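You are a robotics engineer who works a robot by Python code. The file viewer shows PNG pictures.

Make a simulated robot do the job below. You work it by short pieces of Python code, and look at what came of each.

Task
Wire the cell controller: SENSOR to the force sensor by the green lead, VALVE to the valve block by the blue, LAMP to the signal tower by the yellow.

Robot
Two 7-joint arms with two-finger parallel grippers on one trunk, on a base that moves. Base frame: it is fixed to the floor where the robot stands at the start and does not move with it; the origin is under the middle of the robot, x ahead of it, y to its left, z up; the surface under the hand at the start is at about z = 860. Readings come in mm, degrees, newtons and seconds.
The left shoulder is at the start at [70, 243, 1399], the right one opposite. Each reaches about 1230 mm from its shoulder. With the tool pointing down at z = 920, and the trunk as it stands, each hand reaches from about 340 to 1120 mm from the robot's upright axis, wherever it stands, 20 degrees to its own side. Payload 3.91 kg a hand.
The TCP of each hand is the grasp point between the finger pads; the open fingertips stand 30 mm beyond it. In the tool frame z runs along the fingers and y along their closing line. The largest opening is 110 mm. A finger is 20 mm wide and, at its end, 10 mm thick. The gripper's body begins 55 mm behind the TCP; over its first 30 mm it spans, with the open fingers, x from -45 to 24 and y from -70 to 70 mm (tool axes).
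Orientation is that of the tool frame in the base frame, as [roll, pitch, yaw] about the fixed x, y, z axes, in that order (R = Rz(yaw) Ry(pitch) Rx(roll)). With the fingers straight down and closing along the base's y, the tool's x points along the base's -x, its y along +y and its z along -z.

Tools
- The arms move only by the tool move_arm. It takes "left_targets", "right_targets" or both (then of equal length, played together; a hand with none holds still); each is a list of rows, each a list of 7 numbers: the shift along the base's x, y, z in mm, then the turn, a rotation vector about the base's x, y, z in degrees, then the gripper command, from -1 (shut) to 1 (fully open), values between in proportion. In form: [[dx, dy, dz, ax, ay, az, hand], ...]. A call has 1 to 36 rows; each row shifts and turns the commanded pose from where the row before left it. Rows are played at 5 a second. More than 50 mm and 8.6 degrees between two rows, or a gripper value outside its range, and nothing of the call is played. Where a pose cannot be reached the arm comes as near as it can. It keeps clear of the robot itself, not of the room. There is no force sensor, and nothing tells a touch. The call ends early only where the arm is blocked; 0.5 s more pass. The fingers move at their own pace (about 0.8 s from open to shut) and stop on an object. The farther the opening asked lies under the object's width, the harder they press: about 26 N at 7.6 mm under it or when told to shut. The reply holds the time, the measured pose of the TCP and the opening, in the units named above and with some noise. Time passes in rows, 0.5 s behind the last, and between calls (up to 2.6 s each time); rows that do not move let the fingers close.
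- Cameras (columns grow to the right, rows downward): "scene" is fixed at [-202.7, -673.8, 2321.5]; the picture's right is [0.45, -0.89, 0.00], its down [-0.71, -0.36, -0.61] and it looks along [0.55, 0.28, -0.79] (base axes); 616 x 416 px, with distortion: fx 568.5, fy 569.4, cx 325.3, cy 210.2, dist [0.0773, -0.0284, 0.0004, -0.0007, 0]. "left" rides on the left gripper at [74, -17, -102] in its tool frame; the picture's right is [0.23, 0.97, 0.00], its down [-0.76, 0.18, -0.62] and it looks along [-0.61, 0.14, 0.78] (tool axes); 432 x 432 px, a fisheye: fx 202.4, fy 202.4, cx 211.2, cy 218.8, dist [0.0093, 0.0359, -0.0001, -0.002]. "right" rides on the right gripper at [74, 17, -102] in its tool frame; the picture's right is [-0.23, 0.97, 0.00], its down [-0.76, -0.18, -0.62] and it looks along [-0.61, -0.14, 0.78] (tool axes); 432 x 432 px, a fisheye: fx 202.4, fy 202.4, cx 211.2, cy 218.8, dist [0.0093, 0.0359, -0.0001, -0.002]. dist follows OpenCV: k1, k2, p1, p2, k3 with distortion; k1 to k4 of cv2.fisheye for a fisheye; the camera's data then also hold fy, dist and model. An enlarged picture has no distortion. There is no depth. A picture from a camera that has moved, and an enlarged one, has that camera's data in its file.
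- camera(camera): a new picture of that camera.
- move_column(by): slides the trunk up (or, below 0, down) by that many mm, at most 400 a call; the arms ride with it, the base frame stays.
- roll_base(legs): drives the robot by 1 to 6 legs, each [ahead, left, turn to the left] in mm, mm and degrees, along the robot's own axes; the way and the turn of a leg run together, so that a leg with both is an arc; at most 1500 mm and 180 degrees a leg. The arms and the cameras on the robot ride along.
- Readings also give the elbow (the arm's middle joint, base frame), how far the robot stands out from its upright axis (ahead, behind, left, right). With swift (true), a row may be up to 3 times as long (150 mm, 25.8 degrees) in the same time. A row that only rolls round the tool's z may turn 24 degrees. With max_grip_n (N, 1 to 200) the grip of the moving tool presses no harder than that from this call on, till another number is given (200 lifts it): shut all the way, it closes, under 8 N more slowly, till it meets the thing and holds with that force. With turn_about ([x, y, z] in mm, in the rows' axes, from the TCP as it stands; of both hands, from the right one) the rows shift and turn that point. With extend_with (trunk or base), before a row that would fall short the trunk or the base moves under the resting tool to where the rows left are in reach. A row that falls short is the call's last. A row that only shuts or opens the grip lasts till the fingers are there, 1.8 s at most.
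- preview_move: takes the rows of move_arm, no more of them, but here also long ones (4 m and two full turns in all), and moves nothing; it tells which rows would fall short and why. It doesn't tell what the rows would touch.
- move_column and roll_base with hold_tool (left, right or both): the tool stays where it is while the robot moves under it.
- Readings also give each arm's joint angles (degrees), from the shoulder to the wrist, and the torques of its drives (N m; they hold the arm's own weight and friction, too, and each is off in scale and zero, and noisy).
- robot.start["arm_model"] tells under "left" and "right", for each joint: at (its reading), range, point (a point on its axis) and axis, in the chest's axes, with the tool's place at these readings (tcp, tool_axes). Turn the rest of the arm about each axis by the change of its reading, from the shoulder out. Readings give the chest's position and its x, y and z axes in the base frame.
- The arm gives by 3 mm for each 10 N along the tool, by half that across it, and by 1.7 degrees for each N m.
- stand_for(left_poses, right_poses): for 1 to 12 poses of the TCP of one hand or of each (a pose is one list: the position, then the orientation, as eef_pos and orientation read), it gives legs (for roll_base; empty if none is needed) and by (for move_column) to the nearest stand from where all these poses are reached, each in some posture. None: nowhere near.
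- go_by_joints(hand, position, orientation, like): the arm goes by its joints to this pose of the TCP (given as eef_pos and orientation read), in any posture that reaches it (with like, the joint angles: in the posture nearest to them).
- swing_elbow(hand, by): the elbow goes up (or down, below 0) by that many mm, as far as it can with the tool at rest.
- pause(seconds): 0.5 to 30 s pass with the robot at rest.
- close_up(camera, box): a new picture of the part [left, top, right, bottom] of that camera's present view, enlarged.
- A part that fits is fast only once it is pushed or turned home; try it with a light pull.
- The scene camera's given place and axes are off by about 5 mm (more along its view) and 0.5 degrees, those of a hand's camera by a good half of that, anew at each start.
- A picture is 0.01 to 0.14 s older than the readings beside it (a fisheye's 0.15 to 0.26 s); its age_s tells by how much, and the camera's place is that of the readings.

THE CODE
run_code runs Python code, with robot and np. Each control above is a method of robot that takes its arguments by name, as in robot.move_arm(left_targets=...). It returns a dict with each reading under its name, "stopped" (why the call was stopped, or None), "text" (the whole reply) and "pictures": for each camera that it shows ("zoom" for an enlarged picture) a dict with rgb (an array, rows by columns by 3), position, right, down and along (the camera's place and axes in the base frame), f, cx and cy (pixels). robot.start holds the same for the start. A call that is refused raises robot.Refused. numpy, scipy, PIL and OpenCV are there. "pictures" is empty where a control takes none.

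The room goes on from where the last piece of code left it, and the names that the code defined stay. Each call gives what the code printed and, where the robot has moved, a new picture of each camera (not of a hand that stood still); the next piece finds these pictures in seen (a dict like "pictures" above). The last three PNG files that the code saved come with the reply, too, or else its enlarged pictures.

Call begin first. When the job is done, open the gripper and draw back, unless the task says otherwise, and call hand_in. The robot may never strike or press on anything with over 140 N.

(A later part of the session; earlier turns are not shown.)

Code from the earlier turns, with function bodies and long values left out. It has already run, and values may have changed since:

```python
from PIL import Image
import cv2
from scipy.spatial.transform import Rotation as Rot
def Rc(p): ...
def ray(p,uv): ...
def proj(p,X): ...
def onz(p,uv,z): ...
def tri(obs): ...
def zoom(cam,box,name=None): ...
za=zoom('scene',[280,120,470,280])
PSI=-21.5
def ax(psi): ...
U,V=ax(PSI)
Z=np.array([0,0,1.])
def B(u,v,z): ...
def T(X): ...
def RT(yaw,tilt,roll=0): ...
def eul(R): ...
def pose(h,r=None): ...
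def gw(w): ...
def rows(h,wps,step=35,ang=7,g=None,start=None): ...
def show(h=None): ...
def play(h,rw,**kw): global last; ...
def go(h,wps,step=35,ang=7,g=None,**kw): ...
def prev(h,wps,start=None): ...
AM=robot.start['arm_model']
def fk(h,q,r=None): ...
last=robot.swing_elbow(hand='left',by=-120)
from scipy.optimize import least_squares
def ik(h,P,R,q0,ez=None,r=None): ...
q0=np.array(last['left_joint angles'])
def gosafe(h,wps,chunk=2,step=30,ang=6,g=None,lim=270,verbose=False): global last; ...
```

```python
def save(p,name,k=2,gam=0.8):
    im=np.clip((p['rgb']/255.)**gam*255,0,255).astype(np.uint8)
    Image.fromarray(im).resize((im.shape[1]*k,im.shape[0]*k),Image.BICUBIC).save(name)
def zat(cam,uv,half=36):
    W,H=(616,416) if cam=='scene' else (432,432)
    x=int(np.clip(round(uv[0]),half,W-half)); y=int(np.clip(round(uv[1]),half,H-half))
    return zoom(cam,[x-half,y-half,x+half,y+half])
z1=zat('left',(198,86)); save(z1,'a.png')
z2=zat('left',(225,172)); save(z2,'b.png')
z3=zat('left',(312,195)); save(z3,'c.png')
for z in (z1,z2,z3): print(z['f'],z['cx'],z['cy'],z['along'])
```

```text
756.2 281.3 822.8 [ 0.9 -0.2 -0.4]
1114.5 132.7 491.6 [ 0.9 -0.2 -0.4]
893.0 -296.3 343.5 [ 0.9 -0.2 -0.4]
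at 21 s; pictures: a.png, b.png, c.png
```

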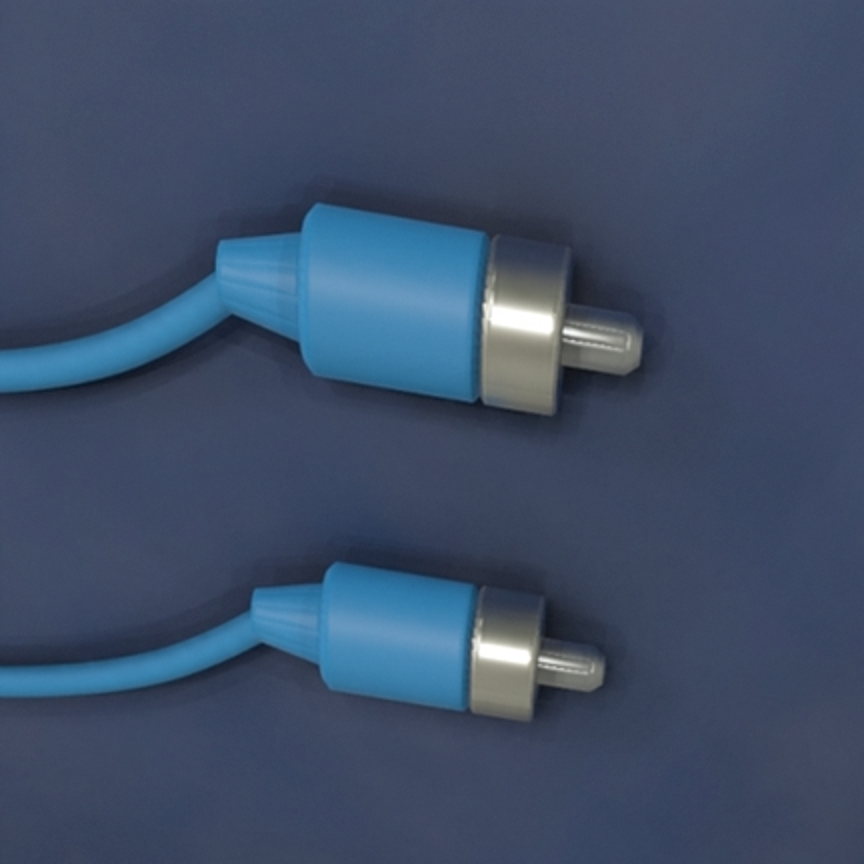

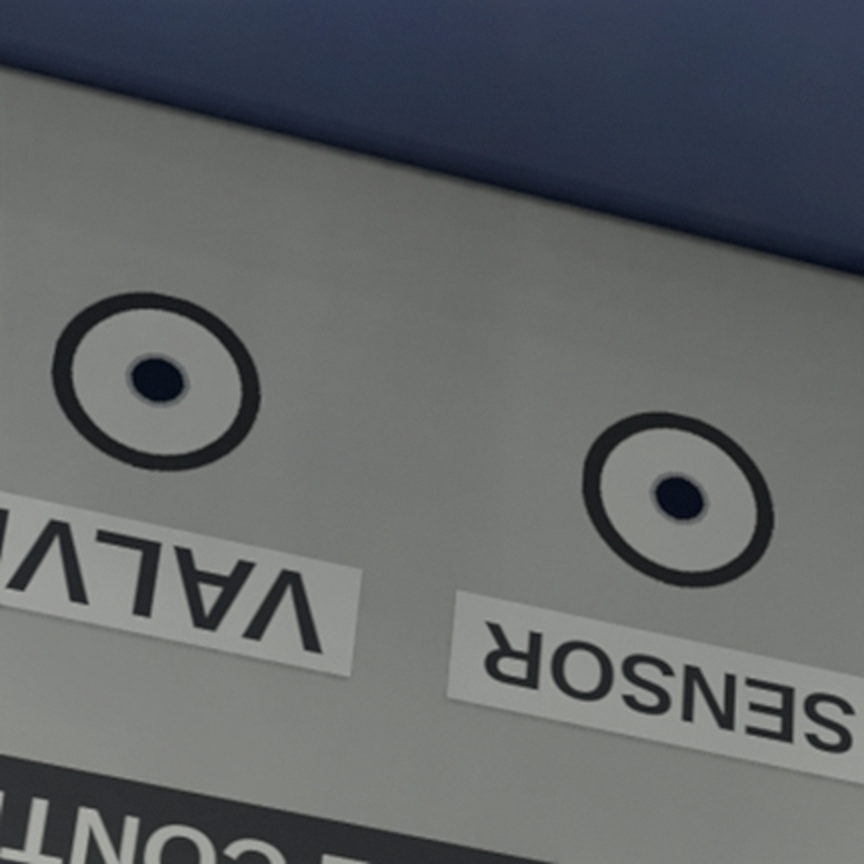

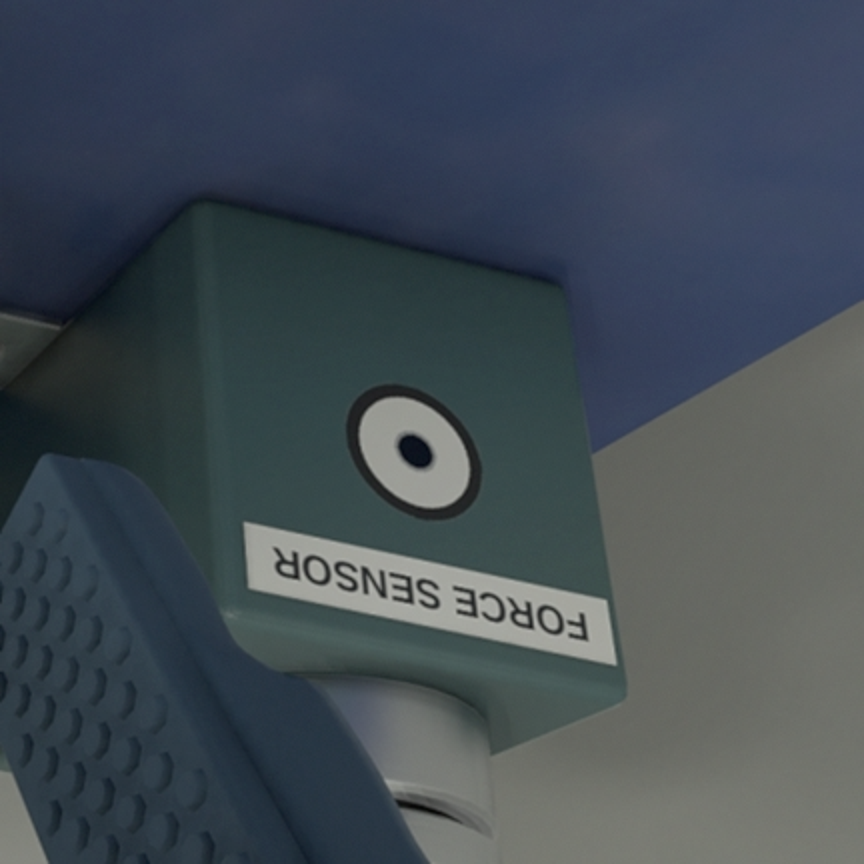

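```python
import os,glob
from scipy import ndimage as ndi
L=seen['left']
SK={}
for n,ul,us in [('S',(247,176),(199,172)),('V',(201,164),(236,204)),('L',(153,156),(275,238)),('fs',(314,194),(137,117)),('tw',(78,146),(343,298)),('vb',(18,139),(424,370))]:
    X,e=tri([(L,ul),(za,us)]); SK[n]=T(X); print(n,T(X),e)
def rect(p,c,e1,e2,half=20,res=0.1):
    g=np.arange(-half,half+1e-6,res)
    a,b=np.meshgrid(g,g)
    X=c+a[...,None]*e1+b[...,None]*e2
    uv=proj(p,X.reshape(-1,3)).reshape(len(g),len(g),2).astype(np.float32)
    return cv2.remap(p['rgb'],uv[...,0],uv[...,1],cv2.INTER_CUBIC),g
def ringfit(p,c):
    im,g=rect(p,c,-V,-Z,25,0.125)
    G=ndi.gaussian_filter(im.astype(float).mean(2),1.5); res=0.125
    best=None
    yy,xx=np.mgrid[-130:131,-130:131]*res; rr=np.hypot(xx,yy)
    for s in (0.9,0.95,1,1.05,1.1):
        t=np.where(rr<3*s,0,np.where(rr<10.5*s,1,0)).astype(np.float32); m=(rr<13*s).astype(np.float32)
        sc=cv2.matchTemplate(G.astype(np.float32),t,cv2.TM_CCOEFF_NORMED,mask=m); sc[~np.isfinite(sc)]=0
        i=np.unravel_index(sc.argmax(),sc.shape)
        if best is None or sc[i]>best[0]: best=(sc[i],i[1]+130,i[0]+130,s)
    cx,cy=best[1:3]; r0=10.5*best[3]/res
    for it in range(2):
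        th=np.linspace(0,2*np.pi,90,endpoint=False); rs=np.arange(r0-12,r0+12,0.25)
        pr=ndi.map_coordinates(G,[cy+np.outer(np.sin(th),rs),cx+np.outer(np.cos(th),rs)],order=3)
        d=ndi.gaussian_filter1d(pr,4,axis=1,order=1); re=rs[d.argmin(1)]
        P=np.c_[cx+re*np.cos(th),cy+re*np.sin(th)]
        s=least_squares(lambda x:np.hypot(*(P-x[:2]).T)-x[2],[cx,cy,r0],loss='soft_l1',f_scale=0.5)
        cx,cy,r0=s.x
    X=c+(cx*res-25)*(-V)+(cy*res-25)*(-Z)
    return X,r0*res,best[0],np.std(s.fun)*res,im
OBS=[]
def cleanz():
    for f in glob.glob('*_zoom.png'): os.remove(f)
def obs_sockets(h,names,sheet=None):
    full=robot.camera(camera=h)['pictures'][h]; ims=[]
    for n in names:
        c=B(*SK[n]); uv=proj(full,c)
        if np.hypot(uv[0]-211,uv[1]-219)>205: continue
        p=zat(h,uv,36)
        X,r,sc,sd,im=ringfit(p,c)
        ok=sc>0.8 and sd<0.25
        print(n,T(X),'r %.2f sc %.2f sd %.2f'%(r,sc,sd),ok)
        if ok: OBS.append(dict(h=h,n=n,pos=np.array(p['position']),R=Rc(p),d=(X-p['position'])@Rc(p)/np.linalg.norm(X-p['position']),r=r/np.linalg.norm(X-p['position']),tp=pose(h)))
        ims.append(im)
    if sheet and ims: Image.fromarray(np.hstack(ims)).save(sheet)
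obs_sockets('left',SK,'a.png')
for i in range(4):
    r=robot.camera(camera='left'); p=r['pictures']['left']; print(p['position'],np.round(p['along']*1000,1),r.get('left_eef_pos'))
print(r['text'])
```

```text
S [864.2 161.5 915.2] [3.76, 3.76]
V [864.3  96.5 912.5] [3.29, 3.29]
L [865.7  30.4 910.8] [1.32, 1.32]
fs [877.5 289.7 902.8] [5.13, 5.13]
tw [865.  -84.  910.1] [0.1, 0.1]
vb [ 866.5 -211.2  904.3] [0.99, 0.99]
S [864.2 159.5 912.1] r 9.91 sc 0.94 sd 0.04 True
V [864.3  95.4 911.3] r 9.97 sc 0.94 sd 0.04 True
L [865.7  30.4 909.6] r 10.08 sc 0.94 sd 0.04 True
fs [877.5 285.6 903.5] r 10.46 sc 0.95 sd 0.05 True
tw [865.  -82.  908.9] r 10.14 sc 0.94 sd 0.05 True
[ 633.  -161.4 1071.9] [ 906.  -199.1 -373.4] None
[ 633.  -161.4 1071.9] [ 906.  -199.1 -373.4] None
[ 633.  -161.4 1071.9] [ 906.  -199.1 -373.4] None
[ 633.  -161.4 1071.9] [ 906.  -199.1 -373.4] None
taken
at 21 s; pictures: none, as the robot has not moved
```

```python
def lower(target=150):
    global last
    for i in range(3):
        if T(last['left_elbow'])[1]>target+30:
            last=robot.swing_elbow(hand='left',by=-25)
    return T(last['left_elbow'])
print(lower())
VIEWS={}
for i,(P,R) in enumerate([(B(740,220,990),RT(0,35)),(B(760,250,970),RT(-25,28)),(B(760,180,970),RT(40,35))]):
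    if not gosafe('left',[(P,R)]): break
    last=robot.pause(seconds=0.6)
    obs_sockets('left',SK,'v%d.png'%i)
cleanz()
```

```text
[215.6 131.6 961.3]
left uvz [737.7 217.3 988.9] yaw 0.0 tilt 35.2 roll -0.1 w 110.0 q [  5.5  18.1   9.5 108.   20.7 -80.   -2.6] elb [159.1 182.6 963.4]
S [864.2 166.3 910. ] r 10.02 sc 0.95 sd 0.03 True
V [864.3 101.2 909.4] r 10.06 sc 0.75 sd 0.48 False
L [865.7  34.8 908.2] r 10.18 sc 0.93 sd 0.04 True
fs [877.5 286.5 904.3] r 10.49 sc 0.96 sd 0.03 True
tw [865.  -78.4 907.6] r 10.22 sc 0.94 sd 0.05 True
left uvz [759.8 251.4 971. ] yaw -24.8 tilt 28.1 roll -0.1 w 110.0 q [  9.9  27.1   6.3  98.   39.4 -84.2 -24.9] elb [ 192.8  261.5 1003.8]
S [864.2 170.8 910.4] r 9.94 sc 0.85 sd 0.04 True
V [864.3 105.9 910. ] r 10.00 sc 0.85 sd 0.04 True
L [865.7  27.9 919.6] r 10.01 sc 0.28 sd 0.74 False
fs [877.5 286.1 903.8] r 10.50 sc 0.95 sd 0.03 True
tw [865.  -75.2 908.7] r 11.74 sc 0.62 sd 0.69 False
vb [ 866.5 -203.8  907.1] r 10.39 sc 0.91 sd 0.14 True
left uvz [760.8 180.1 970. ] yaw 40.1 tilt 34.8 roll 0.1 w 110.0 q [ 10.5   5.8   6.6 104.4 -14.  -85.7  31.3] elb [205.3  70.9 947.1]
S [864.2 163.2 910.7] r 9.78 sc 0.57 sd 0.55 False
V [864.3  99.5 910.2] r 9.89 sc 0.93 sd 0.03 True
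fs [877.5 290.2 904.2] r 10.47 sc 0.95 sd 0.05 True
at 35 s; pictures: scene, left, v2.png
```

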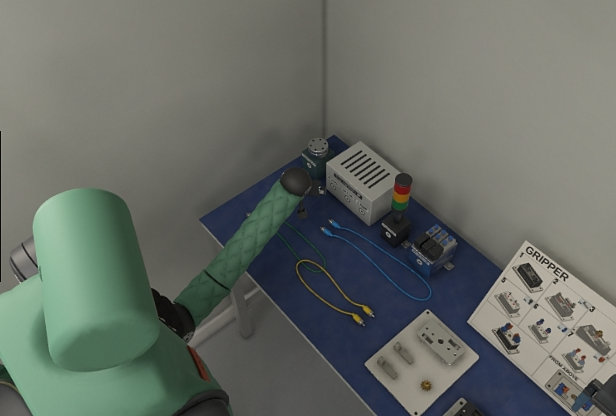

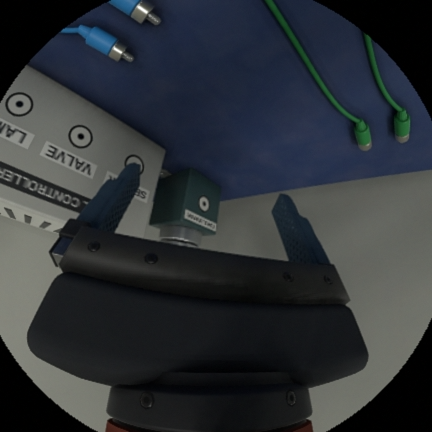

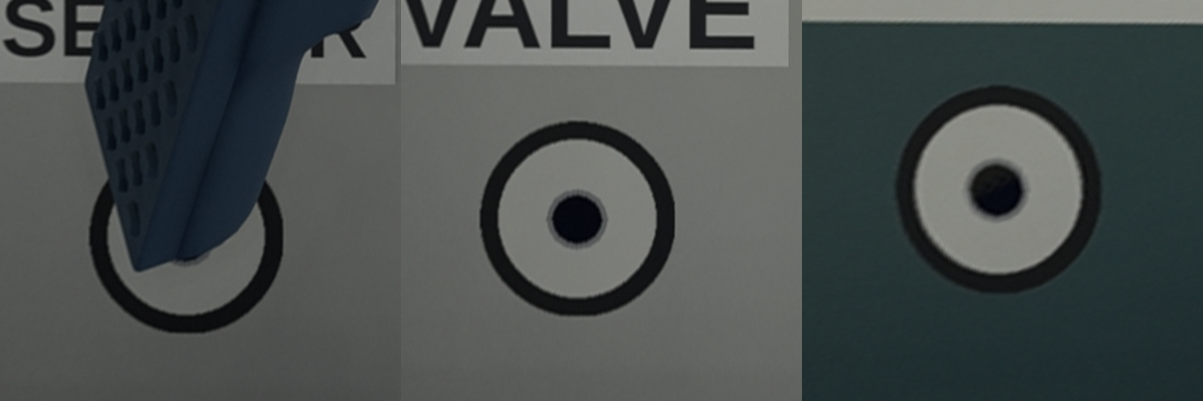

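```python
def bundle(verbose=True):
    names=list(SK); hs=sorted(set(o['h'] for o in OBS))
    def res(x):
        S={n:x[3*i:3*i+3] for i,n in enumerate(names)}; k=3*len(names)
        C={h:x[k+6*i:k+6*i+6] for i,h in enumerate(hs)}; e=[]
        for o in OBS:
            c=C[o['h']]; pos=o['pos']+o['R']@c[:3]; d=o['R']@Rot.from_rotvec(c[3:],degrees=True).apply(o['d'])
            w=B(*S[o['n']])-pos; e+=list(np.cross(w,d)/0.3)
        for h in hs: e+=list(C[h][:3]/3)+list(C[h][3:]/0.3)
        for n in names: e+=list((S[n]-SK[n])/50)
        return np.array(e)
    x0=np.r_[np.concatenate([SK[n] for n in names]),np.zeros(6*len(hs))]
    s=least_squares(res,x0,loss='soft_l1',f_scale=2)
    for i,n in enumerate(names): SK[n]=s.x[3*i:3*i+3]
    k=3*len(names)
    for i,h in enumerate(hs): CAL[h]=s.x[k+6*i:k+6*i+6]
    e=np.linalg.norm(s.fun[:3*len(OBS)].reshape(-1,3),axis=1)*0.3
    if verbose:
        cov=np.linalg.inv(s.jac.T@s.jac); sd=np.sqrt(np.diag(cov))
        for i,n in enumerate(names): print(n,SK[n],np.round(sd[3*i:3*i+3],2).tolist(),[round(float(a),2) for a,o in zip(e,OBS) if o['n']==n])
        for i,h in enumerate(hs): print(h,np.round(CAL[h],2).tolist(),np.round(sd[k+6*i:k+6*i+6],2).tolist())
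CAL={}
bundle()
for i,(P,R) in enumerate([(B(760,40,970),RT(35,40)),(B(770,40,1010),RT(-30,12)),(B(760,-100,980),RT(-25,38)),(B(760,-200,965),RT(0,25)),(B(750,-170,1000),RT(40,25)),(B(700,-50,1080),RT(0,30))]):
    if not gosafe('left',[(P,R)]): break
    last=robot.pause(seconds=0.6)
    obs_sockets('left',SK)
bundle()
cleanz()
```

```text
S [873.8 164.  902.5] [0.61, 0.69, 2.93] [0.16, 0.36, 0.31]
V [872.5  96.1 902.3] [0.62, 0.69, 2.97] [0.46, 0.14, 0.33]
L [871.2  27.4 901.3] [1.26, 0.77, 3.04] [0.16, 0.15]
fs [875.2 287.1 903.7] [0.56, 0.64, 2.93] [0.09, 0.38, 0.2, 0.14]
tw [870.  -90.1 899.8] [1.65, 1.14, 3.21] [0.08, 0.08]
vb [ 865.  -211.4  902.3] [19.71, 44.59, 11.66] [0.0]
left [-0.69, -2.11, -4.79, -0.15, 0.11, 0.49] [1.19, 2.59, 1.16, 0.17, 0.18, 0.1]
left uvz [758.9  39.1 968.7] yaw 35.0 tilt 40.2 roll 0.1 w 110.0 q [  8.1  -0.5  -3.2 106.9 -23.8 -82.   34.9] elb [187.1   2.5 943.3]
S [873.8 166.6 905.3] r 10.38 sc 0.92 sd 0.05 True
V [872.5  98.9 905.7] r 10.40 sc 0.93 sd 0.04 True
L [871.2  31.2 905.8] r 10.38 sc 0.88 sd 0.30 False
fs [875.2 287.9 905.4] r 10.37 sc 0.95 sd 0.06 True
tw [870.  -84.5 905.6] r 10.43 sc 0.96 sd 0.03 True
left uvz [ 770.9   40.3 1010.7] yaw -30.1 tilt 11.5 roll -0.2 w 110.0 q [  19.7   15.1   -7.4  102.    23.1 -107.6  -16.6] elb [282.9 145.  992.9]
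S [873.8 163.1 901.9] r 10.45 sc 0.93 sd 0.05 True
V [872.5  95.4 902.4] r 10.36 sc 0.74 sd 0.47 False
L [871.2  28.2 903. ] r 10.41 sc 0.93 sd 0.05 True
fs [875.2 284.6 901.5] r 10.45 sc 0.95 sd 0.06 True
tw [870.  -87.3 903. ] r 10.45 sc 0.96 sd 0.06 True
vb [ 865.  -202.3  896.9] r 11.52 sc 0.41 sd 0.73 False
left uvz [759.9 -98.9 979.2] yaw -24.9 tilt 38.0 roll -0.2 w 110.0 q [  9.3   5.1  -9.9 108.1  15.3 -78.6 -11.2] elb [194.7  52.8 944.3]
V [872.5  93.1 905. ] r 10.37 sc 0.92 sd 0.04 True
L [871.2  25.6 905.3] r 10.34 sc 0.92 sd 0.03 True
tw [870.  -89.6 905.2] r 10.34 sc 0.95 sd 0.03 True
vb [ 865.  -214.8  907.1] r 10.21 sc 0.92 sd 0.04 True
left uvz [ 760.7 -201.4  966.3] yaw 0.1 tilt 24.9 roll -0.1 w 110.0 q [ 13.3  -6.1 -16.6 101.7  -9.1 -91.8  15.5] elb [228.8 -58.2 955. ]
S [873.8 162.5 902.7] r 10.41 sc 0.90 sd 0.08 True
V [872.5  94.3 903.1] r 10.37 sc 0.90 sd 0.06 True
L [871.2  26.4 903.3] r 10.34 sc 0.90 sd 0.05 True
fs [875.2 283.8 902.6] r 10.39 sc 0.94 sd 0.10 True
tw [870.  -89.1 903.8] r 10.02 sc 0.48 sd 0.65 False
vb [ 865.  -217.3  905.4] r 10.20 sc 0.93 sd 0.03 True
left uvz [ 748.8 -170.6  998.5] yaw 40.2 tilt 25.0 roll -0.1 w 110.0 q [  15.7   -7.1  -18.   102.2  -23.8 -104.2   50.8] elb [250.2 -66.8 966.5]
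S [873.8 164.2 904.5] r 10.40 sc 0.90 sd 0.13 True
V [872.5  95.4 904.9] r 10.34 sc 0.90 sd 0.09 True
L [871.2  27.5 905.3] r 10.32 sc 0.90 sd 0.06 True
fs [875.2 295.4 906.4] r 9.32 sc 0.20 sd 0.69 False
tw [870.  -87.7 905.1] r 10.33 sc 0.95 sd 0.05 True
vb [ 865.  -216.5  908. ] r 10.15 sc 0.94 sd 0.04 True
left uvz [ 700.3  -48.8 1081.4] yaw -0.1 tilt 30.1 roll -0.0 w 110.0 q [  12.    10.1  -12.9  121.6    5.4 -101.3   16.9] elb [217.1  94.8 955.6]
S [873.8 164.6 904.4] r 10.44 sc 0.93 sd 0.05 True
V [872.5  96.7 904.9] r 10.42 sc 0.93 sd 0.04 True
L [871.2  29.2 905.5] r 10.41 sc 0.93 sd 0.04 True
fs [875.2 286.2 904.2] r 10.44 sc 0.95 sd 0.05 True
tw [870.  -86.7 905.4] r 10.42 sc 0.96 sd 0.04 True
vb [ 865.  -213.4  908.3] r 10.31 sc 0.94 sd 0.04 True
S [871.9 165.5 906. ] [0.33, 0.34, 0.75] [1.13, 0.4, 1.24, 0.85, 0.46, 0.37, 0.65, 1.18]
V [871.6  97.9 905.8] [0.33, 0.31, 0.75] [1.32, 0.76, 0.29, 0.81, 0.51, 0.48, 0.44, 1.12]
L [870.1  29.5 905.7] [0.28, 0.31, 0.77] [0.65, 0.43, 0.41, 0.7, 0.26, 0.79, 1.27]
fs [873.4 287.3 906.3] [0.42, 0.4, 0.74] [1.04, 0.26, 1.06, 0.2, 0.95, 0.9, 0.48, 1.26]
tw [869.  -87.3 905.2] [0.32, 0.3, 0.79] [0.65, 0.62, 0.3, 0.55, 0.75, 0.79, 0.95]
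vb [ 868.6 -217.2  904.6] [0.4, 0.31, 0.83] [0.57, 0.73, 0.59, 0.29, 0.75]
left [0.91, 1.06, -4.78, 0.03, -0.02, 0.18] [0.39, 0.73, 0.31, 0.05, 0.04, 0.02]
at 61 s; pictures: scene, left, 147_zoom.png, 148_zoom.png, 149_zoom.png
```

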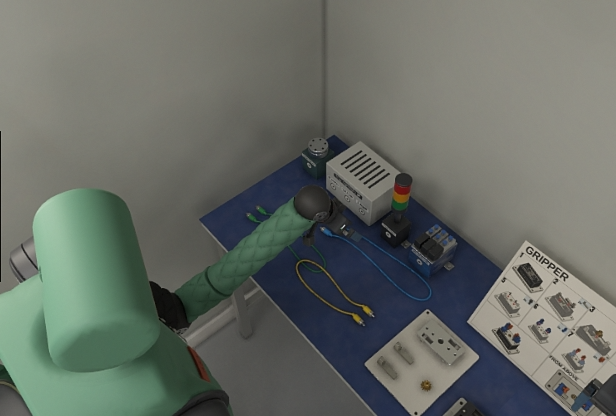

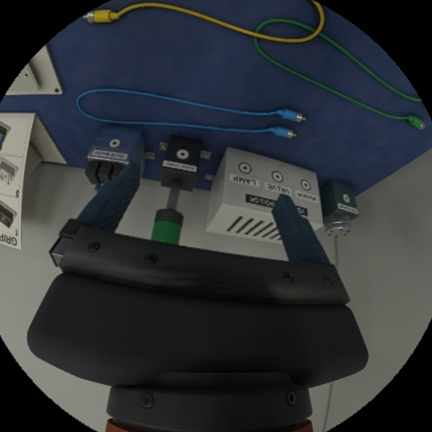

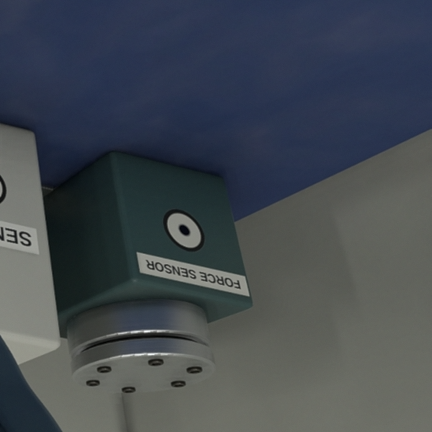

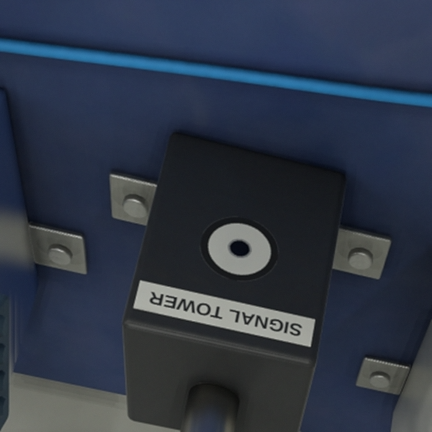

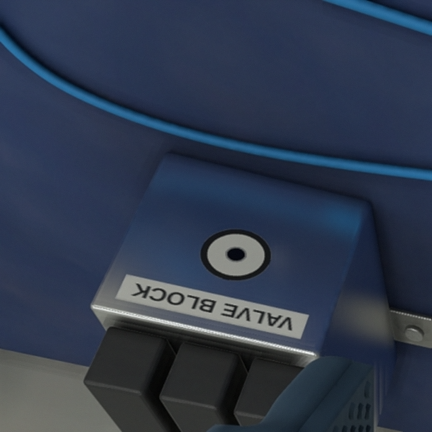

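```python
def cal(p,h):
    q=dict(p)
    if h in CAL:
        c=CAL[h]; R=Rc(p); q['position']=p['position']+R@c[:3]; R=R@Rot.from_rotvec(c[3:],degrees=True).as_matrix()
        q['right'],q['down'],q['along']=R.T
    return q
p=cal(z1,'left')
for pts in ([(218,265),(303,288),(486,316),(565,330),(642,344)],[(252,610),(322,625),(473,646),(541,657),(605,668)]):
    X=np.array([T(onz(p,np.array(a)/2-0.25,869)) for a in pts]); print(X)
def angdia(p,a,b,X): 
    return 2*np.linalg.norm(X-p['position'])*np.sin(np.arccos(ray(p,np.array(a)/2)@ray(p,np.array(b)/2))/2)
print(angdia(p,(402,217),(392,389),onz(p,(198,151),869)),angdia(p,(600,308),(594,372),onz(p,(298,170),869)))
print(lower())
gosafe('left',[(B(690,120,1020),RT(45,25)),(B(654,240,980),RT(90,25))],g=gw(50))
last=robot.pause(seconds=0.6)
```

```text
[[754.8  42.2 869. ]
 [754.5  51.9 869. ]
 [751.9  72.9 869. ]
 [750.9  82.1 869. ]
 [750.   91.  869. ]]
[[793.9  46.5 869. ]
 [793.4  56.2 869. ]
 [790.6  77.1 869. ]
 [789.5  86.6 869. ]
 [788.6  95.5 869. ]]
14.978944552550592 5.653178209178423
[217.1  94.8 955.6]
left uvz [653.2 241.2 978.1] yaw 90.3 tilt 24.9 roll 0.4 w 49.9 q [  10.6    3.6   14.5  107.8  -24.8 -110.5   65.2] elb [207.4  54.6 948.3]
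at 68 s; pictures: scene, left
```

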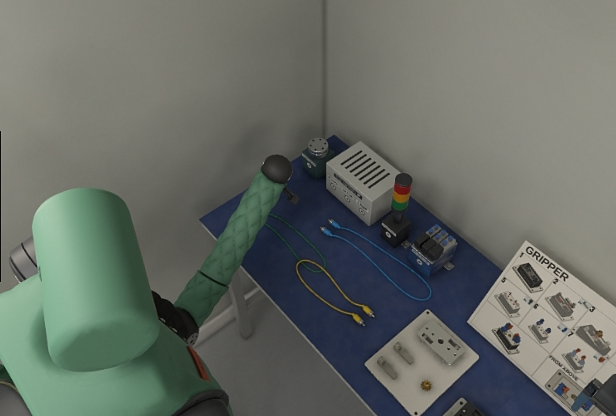

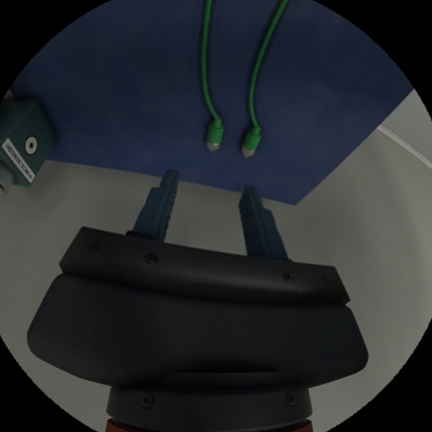

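```python
g_a=cal(zat('left',(232,138)),'left'); save(g_a,'a.png')
z=zoom('left',[150,150,280,280]); save(z,'b.png')
W=[(B(650,-550,1280),RT(30,15)),(B(700,-300,1120),RT(65,30)),(B(740,-100,1000),RT(75,35))]
prev('right',W)
gosafe('right',W[:2])
cleanz()
```

```text
every row is in reach
right uvz [ 698.6 -297.4 1125.3] yaw 64.9 tilt 30.1 roll -0.0 w 109.7 q [  77.7   45.6  -95.6  116.1 -108.9   51.  -171.5] elb [ 459.8 -836.3 1382.2]
at 74 s; pictures: scene, right, a.png, b.png
```

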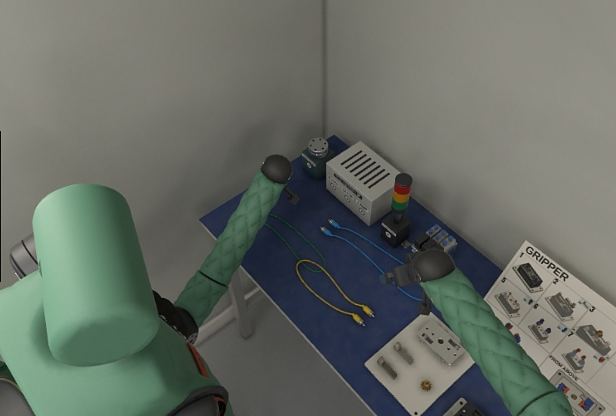

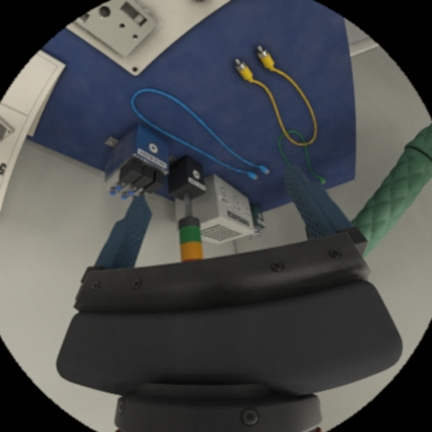

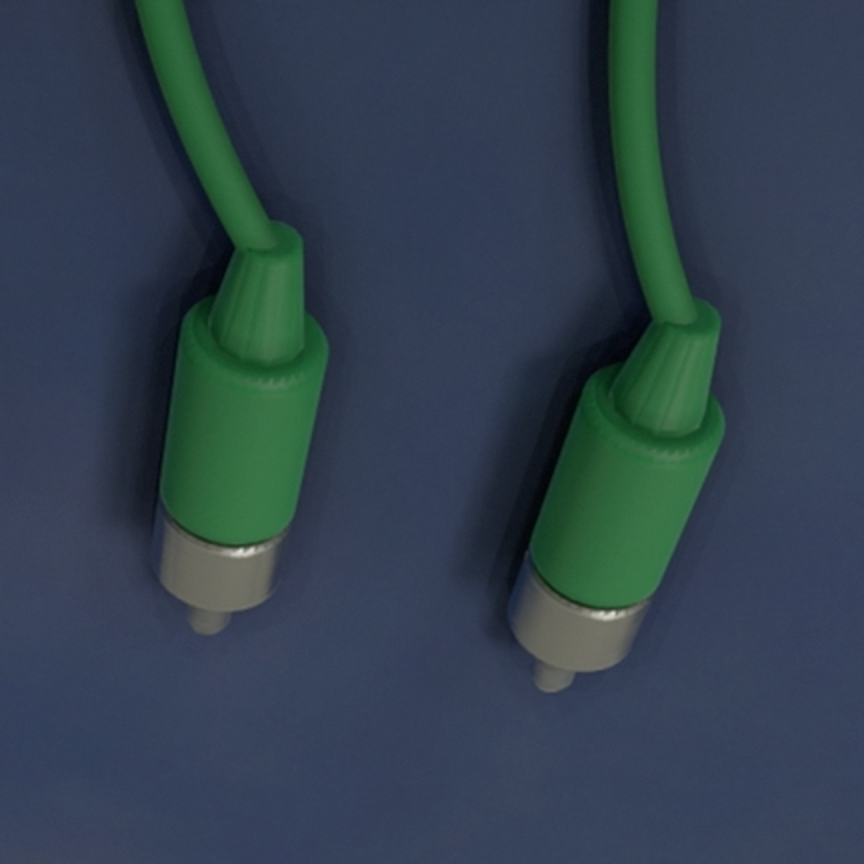

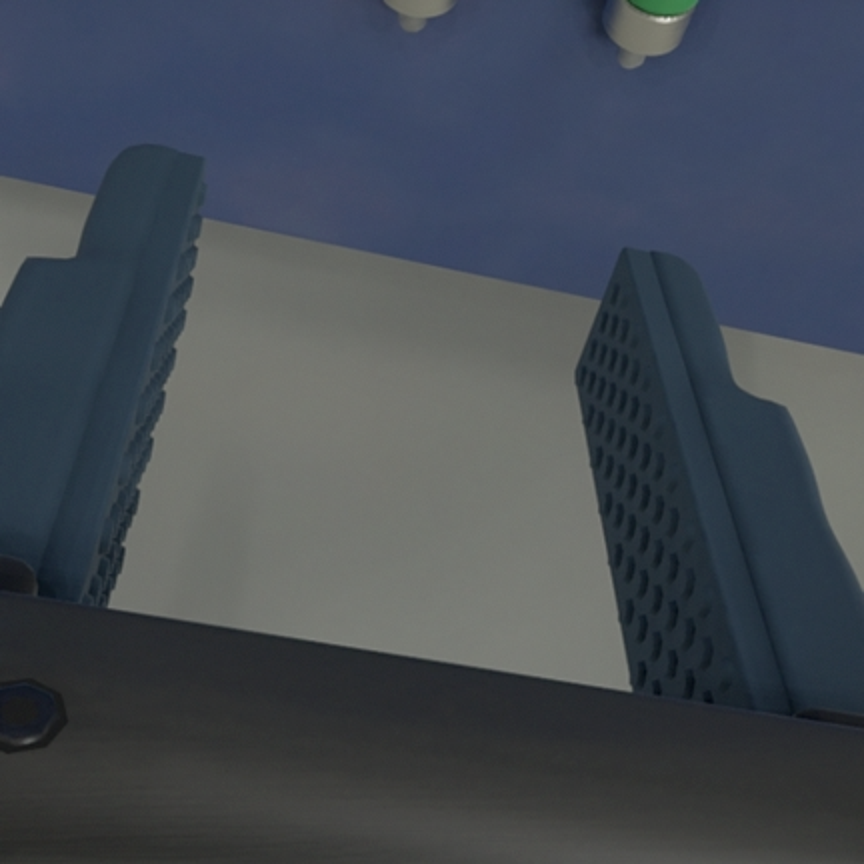

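```python
gosafe('right',[(B(620,-380,1250),RT(50,35))])
q=np.array(last['right_joint angles']); q2=q.copy(); q2[4]+=180; q2[5]*=-1; q2[6]+=180
print(q2)
P,R=pose('right')
last=robot.go_by_joints(hand='right',position=list(map(float,P)),orientation=list(map(float,eul(R))),like=list(map(float,q2)))
print(last['stopped']); show()
```

```text
right uvz [ 621.4 -379.9 1248.3] yaw 49.9 tilt 35.0 roll -0.2 w 109.7 q [  82.3   60.2  -89.8  133.5 -113.6   56.3 -151.7] elb [ 364.8 -926.4 1429.9]
[ 82.3  60.2 -89.8 133.5  66.4 -56.3  28.3]
None
left uvz [653.4 239.8 979.8] yaw 90.2 tilt 24.9 roll 0.4 w 49.9 q [  10.6    3.6   14.3  108.3  -24.9 -111.    65. ] elb [204.7  53.2 944.5]
right uvz [ 621.6 -380.2 1247.4] yaw 49.7 tilt 35.1 roll -0.3 w 109.7 q [ 79.9  60.3 -86.5 134.   66.4 -58.   28.1] elb [ 361.2 -929.3 1414.8]
at 81 s; pictures: scene, right
```

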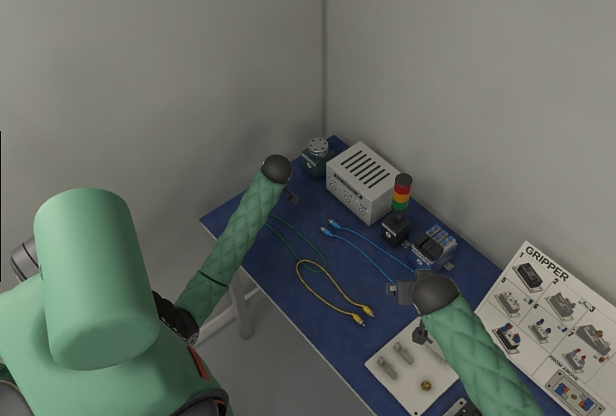

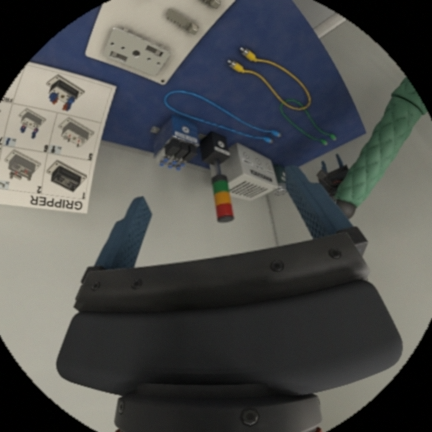

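```python
for i,(P,R) in enumerate([(B(720,-220,1020),RT(0,30)),(B(750,-140,975),RT(-25,30)),(B(750,-200,975),RT(40,35)),(B(760,-60,990),RT(15,12)),(B(740,-60,960),RT(65,38))]):
    if not gosafe('right',[(P,R)]): break
    last=robot.pause(seconds=0.6)
    obs_sockets('right',SK)
bundle()
cleanz()
```

```text
right uvz [ 719.2 -221.4 1023. ] yaw 0.6 tilt 30.0 roll 0.2 w 109.7 q [ 62.7  29.1 -89.5 109.3  33.  -81.5  83.7] elb [ 499.2 -704.2 1246.4]
V [871.6  95.  907.7] r 10.49 sc 0.90 sd 0.08 True
L [870.1  27.2 908.3] r 10.42 sc 0.90 sd 0.05 True
tw [869.  -88.  908.5] r 10.35 sc 0.92 sd 0.46 False
vb [ 868.6 -215.9  908.3] r 10.43 sc 0.95 sd 0.04 True
right uvz [ 751.5 -139.2  973.2] yaw -25.4 tilt 29.8 roll 0.1 w 109.7 q [ 58.3  14.9 -86.7  93.1  29.7 -93.4 103.3] elb [ 521.5 -579.6 1189.1]
L [870.1  26.5 907.6] r 10.46 sc 0.90 sd 0.09 True
tw [869.  -87.7 907.8] r 9.75 sc 0.46 sd 0.58 False
vb [ 868.6 -216.5  907.7] r 10.43 sc 0.94 sd 0.05 True
right uvz [ 749.6 -199.5  974.6] yaw 40.1 tilt 34.9 roll 0.1 w 109.7 q [ 67.5  31.2 -99.1 102.9  38.5 -48.7  49.5] elb [ 504.9 -723.9 1281.6]
S [871.9 168.8 910.9] r 9.85 sc 0.42 sd 0.73 False
V [871.6 102.2 909.2] r 8.77 sc 0.25 sd 0.87 False
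L [870.1  32.4 907.6] r 10.47 sc 0.91 sd 0.04 True
fs [873.4 291.7 911.5] r 9.80 sc 0.27 sd 0.76 False
tw [869.  -83.7 907.3] r 10.44 sc 0.96 sd 0.03 True
vb [ 868.6 -212.5  906.6] r 10.46 sc 0.88 sd 0.36 False
right uvz [758.1 -59.5 990. ] yaw 15.4 tilt 12.1 roll 0.0 w 109.7 q [ 69.9  10.9 -95.3  86.3  59.  -74.5  64.8] elb [ 570.1 -542.8 1283.4]
S [871.9 160.8 901.7] r 11.88 sc 0.33 sd 0.72 False
V [871.6  98.1 903. ] r 9.65 sc 0.11 sd 0.79 False
L [870.1  30.8 907.7] r 10.36 sc 0.91 sd 0.04 True
fs [873.4 285.9 907.7] r 10.47 sc 0.94 sd 0.09 True
tw [869.  -84.1 907.6] r 10.38 sc 0.95 sd 0.04 True
vb [ 868.6 -212.6  906.5] r 10.48 sc 0.95 sd 0.06 True
right uvz [740.5 -62.4 959.8] yaw 65.0 tilt 38.2 roll 0.2 w 109.7 q [  68.3   19.7 -101.    92.7   54.1  -36.7   21. ] elb [ 545.4 -623.7 1272.6]
S [871.9 172.2 907.1] r 10.64 sc 0.92 sd 0.06 True
V [871.6 103.9 906.7] r 10.59 sc 0.93 sd 0.03 True
L [870.1  34.7 907. ] r 10.55 sc 0.94 sd 0.03 True
fs [873.4 296.1 907.2] r 10.70 sc 0.93 sd 0.13 True
tw [869.  -82.7 906.9] r 10.54 sc 0.95 sd 0.03 True
S [871.7 165.  906.3] [0.3, 0.33, 0.58] [1.18, 0.48, 1.23, 0.61, 0.39, 0.44, 1.1, 1.06, 0.39]
V [871.4  97.3 906. ] [0.31, 0.29, 0.57] [1.27, 0.74, 0.45, 0.69, 0.31, 0.46, 0.84, 1.1, 0.46, 0.46]
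L [869.8  29.  906. ] [0.24, 0.28, 0.58] [0.69, 0.48, 0.54, 0.46, 0.33, 1.21, 1.18, 0.44, 0.32, 0.49, 0.31, 0.05]
fs [873.2 286.9 906.6] [0.38, 0.37, 0.58] [1.06, 0.29, 1.14, 0.51, 0.71, 0.81, 0.58, 1.15, 0.24, 0.6]
tw [868.5 -87.8 905.7] [0.3, 0.25, 0.59] [0.69, 0.74, 0.33, 0.7, 0.42, 1.2, 0.86, 0.68, 0.15, 0.45]
vb [ 867.7 -218.   905.2] [0.37, 0.27, 0.61] [0.86, 0.3, 0.78, 0.6, 0.92, 0.18, 1.09, 0.74]
left [0.63, 1.17, -5.28, 0.03, -0.05, 0.16] [0.35, 0.58, 0.24, 0.05, 0.04, 0.02]
right [-1.86, -0.78, -4.36, 0.16, -0.24, 0.15] [0.53, 0.63, 0.38, 0.07, 0.08, 0.04]
at 97 s; pictures: scene, right, 206_zoom.png, 207_zoom.png, 208_zoom.png
```

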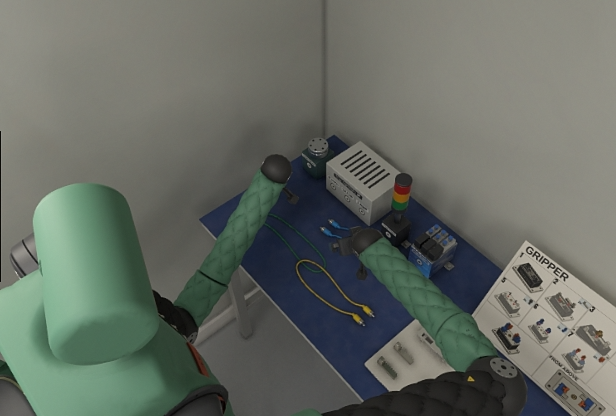

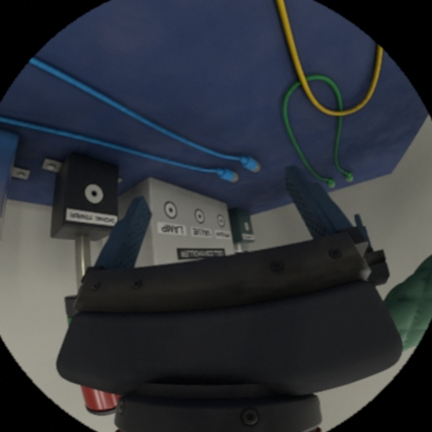

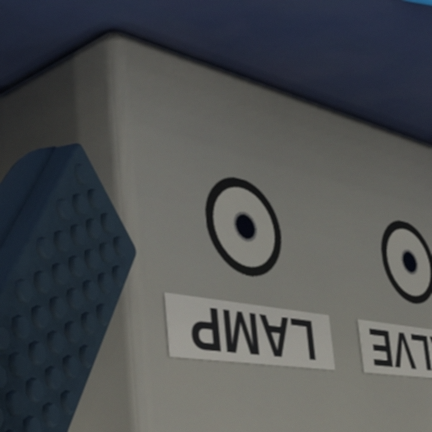

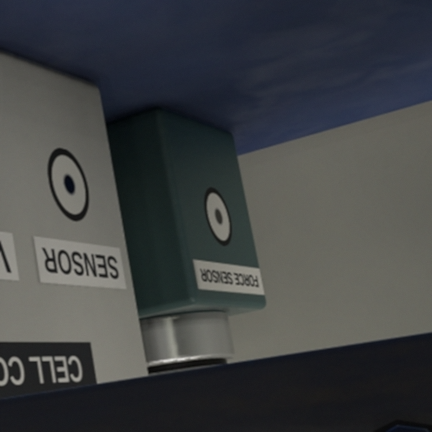

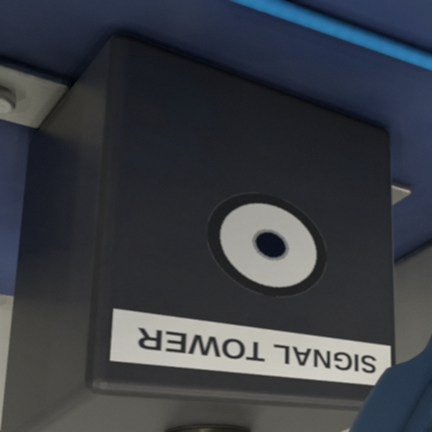

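```python
from PIL import ImageDraw
DIM=dict(rb=7.5,rc=7.7,rp=2.85,lp=9.0,lc=9.3,lb=30.5,lr=40.5,r1=4.8,r2=2.7)
def prof(s,D=DIM):
    return np.select([s>D['lp'],s>0,s>-D['lc'],s>-D['lb'],s>-D['lr']],[0,D['rp'],D['rc'],D['rb'],D['r2']+(D['r1']-D['r2'])*(s+D['lr'])/(D['lr']-D['lb'])],0)
def medges(C,a,O,D=DIM):
    w=O-C; w=w-a*(w@a); d=np.linalg.norm(w); e1=w/d; e2=np.cross(a,e1)
    P=[];Tn=[]
    def line(s0,s1,n):
        s=np.linspace(s0,s1,n); r=prof(s,D)
        for sg in (1,-1):
            c=r/d; n_=np.outer(c,e1)+sg*np.outer(np.sqrt(1-c*c),e2)
            X=C+np.outer(s,a)+n_*r[:,None]; P.append(X); Tn.append(np.gradient(X,axis=0))
    def arc(s,r,t0,t1,n):
        t=np.radians(np.linspace(t0,t1,n)); X=C+s*a+r*(np.outer(np.cos(t),e1)+np.outer(np.sin(t),e2)); P.append(X); Tn.append(np.gradient(X,axis=0))
    line(-D['lb']+2,-D['lc']-1,14); line(-D['lc']+1,-1,5); line(0.8,D['lp']-2.5,6); line(-D['lr']+1,-D['lb']-1,5)
    arc(-D['lc'],D['rb'],-70,70,12); arc(-0.2,D['rc']-0.1,-70,70,12); arc(D['lp']-0.3,D['rp']*0.72,-60,60,5)
    arc(-D['lb']+0.6,D['rb']-0.3,115,245,10); arc(-D['lr']+0.1,D['r2'],120,240,4)
    return np.vstack(P),np.vstack(Tn)
def visible(P,C,a,O,D=DIM,tool=None):
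    d=O-P; d/=np.linalg.norm(d,axis=1)[:,None]
    t=np.arange(1.5,45,0.7); X=P[:,None]+d[:,None]*t[None,:,None]
    s=(X-C)@a; r=np.linalg.norm(X-C-s[...,None]*a,axis=2)
    vis=~(r<prof(s,D)-0.35).any(1)
    if tool is not None:
        p,R,w=tool; t=np.arange(0,90,1.0); Y=(P[:,None]+d[:,None]*t[None,:,None]-p)@R
        vis&=~((abs(Y[...,0])<11)&(abs(Y[...,1])>w/2-1.2)&(abs(Y[...,1])<w/2+14)&(Y[...,2]<31)).any(1)
    return vis
def adir(yaw,pit): 
    f,_=ax(PSI+yaw); return f*np.cos(np.radians(pit))+Z*np.sin(np.radians(pit))
def fitplug(views,x0,sig,tool=None,name=None,ranges=(14,8,5,3),D=DIM,dims=()):
    x0=np.r_[np.array(x0,float),[D[k] for k in dims]]; sig=np.r_[np.array(sig,float),[1.]*len(dims)]; x=x0.copy()
    Gs=[ndi.gaussian_filter(p['rgb'].astype(float)**0.7,(1,1,0)) for p in views]
    def DD(x): return {**D,**dict(zip(dims,x[5:]))}
    for rg in ranges:
        M=[]
        for p,G in zip(views,Gs):
            C,a=B(*x[:3]),adir(*x[3:5]); P,Tn=medges(C,a,p['position'],DD(x))
            vis=visible(P,C,a,p['position'],DD(x),tool); uv=proj(p,P); t=proj(p,P+Tn*0.05)-uv; t/=np.linalg.norm(t,axis=1)[:,None]; n=np.c_[-t[:,1],t[:,0]]
            vis&=(uv>3).all(1)&(uv<428).all(1)
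            k=np.arange(-rg,rg+.01,0.25); S=uv[:,None]+n[:,None]*k[None,:,None]
            pr=np.stack([ndi.map_coordinates(G[...,c],[S[...,1],S[...,0]],order=1,mode='nearest') for c in range(3)],2)
            g=np.linalg.norm(ndi.gaussian_filter1d(pr,2,axis=1,order=1,mode='nearest'),axis=2)*np.exp(-0.5*(k/rg/1.2)**2)
            j=g.argmax(1); vis&=g.max(1)>0.12
            M.append((vis,uv+n*k[j][:,None],n))
        def res(x):
            e=[]
            for p,(vis,m,n) in zip(views,M):
                P,_=medges(B(*x[:3]),adir(*x[3:5]),p['position'],DD(x)); e+=list((((proj(p,P)-m)*n).sum(1))[vis])
            return np.r_[e,(x-x0)/sig*0.8]
        nz=len(x)
        def loss(z):
            r=np.array([np.log1p(z),1/(1+z),-1/(1+z)**2]); r[:,-nz:]=[z[-nz:],np.ones(nz),np.zeros(nz)]; return r
        s=least_squares(res,x,loss=loss,f_scale=max(1,rg/4)); x=s.x
    if name:
        out=[]
        for p,(vis,m,n) in zip(views,M):
            P,_=medges(B(*x[:3]),adir(*x[3:5]),p['position'],DD(x)); uv=proj(p,P)
            out.append(overlay(p,uv[vis]))
        Image.fromarray(np.hstack(out)).save(name)
    print('fit',np.round(x,2).tolist(),'med res %.2f px, n %d'%(np.median(abs(s.fun)),len(s.fun)))
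    return x
def overlay(p,uv,col=(255,0,0),k=2,extra=None):
    im=Image.fromarray(np.clip((p['rgb']/255.)**0.7*255,0,255).astype(np.uint8)).resize((432*k,432*k),Image.BICUBIC); d=ImageDraw.Draw(im)
    for pts,c in ((uv,col),(extra,(0,255,255))):
        if pts is None: continue
        for a,b in (np.reshape(pts,(-1,2))+0.5)*k: d.ellipse([a-1.5,b-1.5,a+1.5,b+1.5],fill=c)
    return np.array(im)
def look(h,X,half=36):
    full=cal(robot.camera(camera=h)['pictures'][h],h)
    return cal(zat(h,proj(full,X),half),h)
z1c=cal(z1,'left'); b_r=look('right',B(770,70,868))
x=fitplug([z1c,b_r],[750.9,82.1,868.5,96,0],[5,5,5,5,2],name='a.png',dims=('rb','rc','rp','lp','lc','lb','lr'))
x=fitplug([z1c,b_r],[789.5,86.6,868.5,96,0],[5,5,5,5,2],name='b.png',dims=('rb','rc','rp','lp','lc','lb','lr'))
cleanz()
```

```text
fit [751.02, 81.92, 869.07, 97.12, 2.39, 7.41, 7.39, 2.74, 9.0, 8.95, 29.06, 40.32] med res 0.73 px, n 185
fit [789.4, 86.36, 869.35, 98.55, 2.85, 7.44, 7.33, 1.13, 9.01, 9.02, 29.18, 39.89] med res 0.49 px, n 184
at 97 s; pictures: a.png, b.png
```

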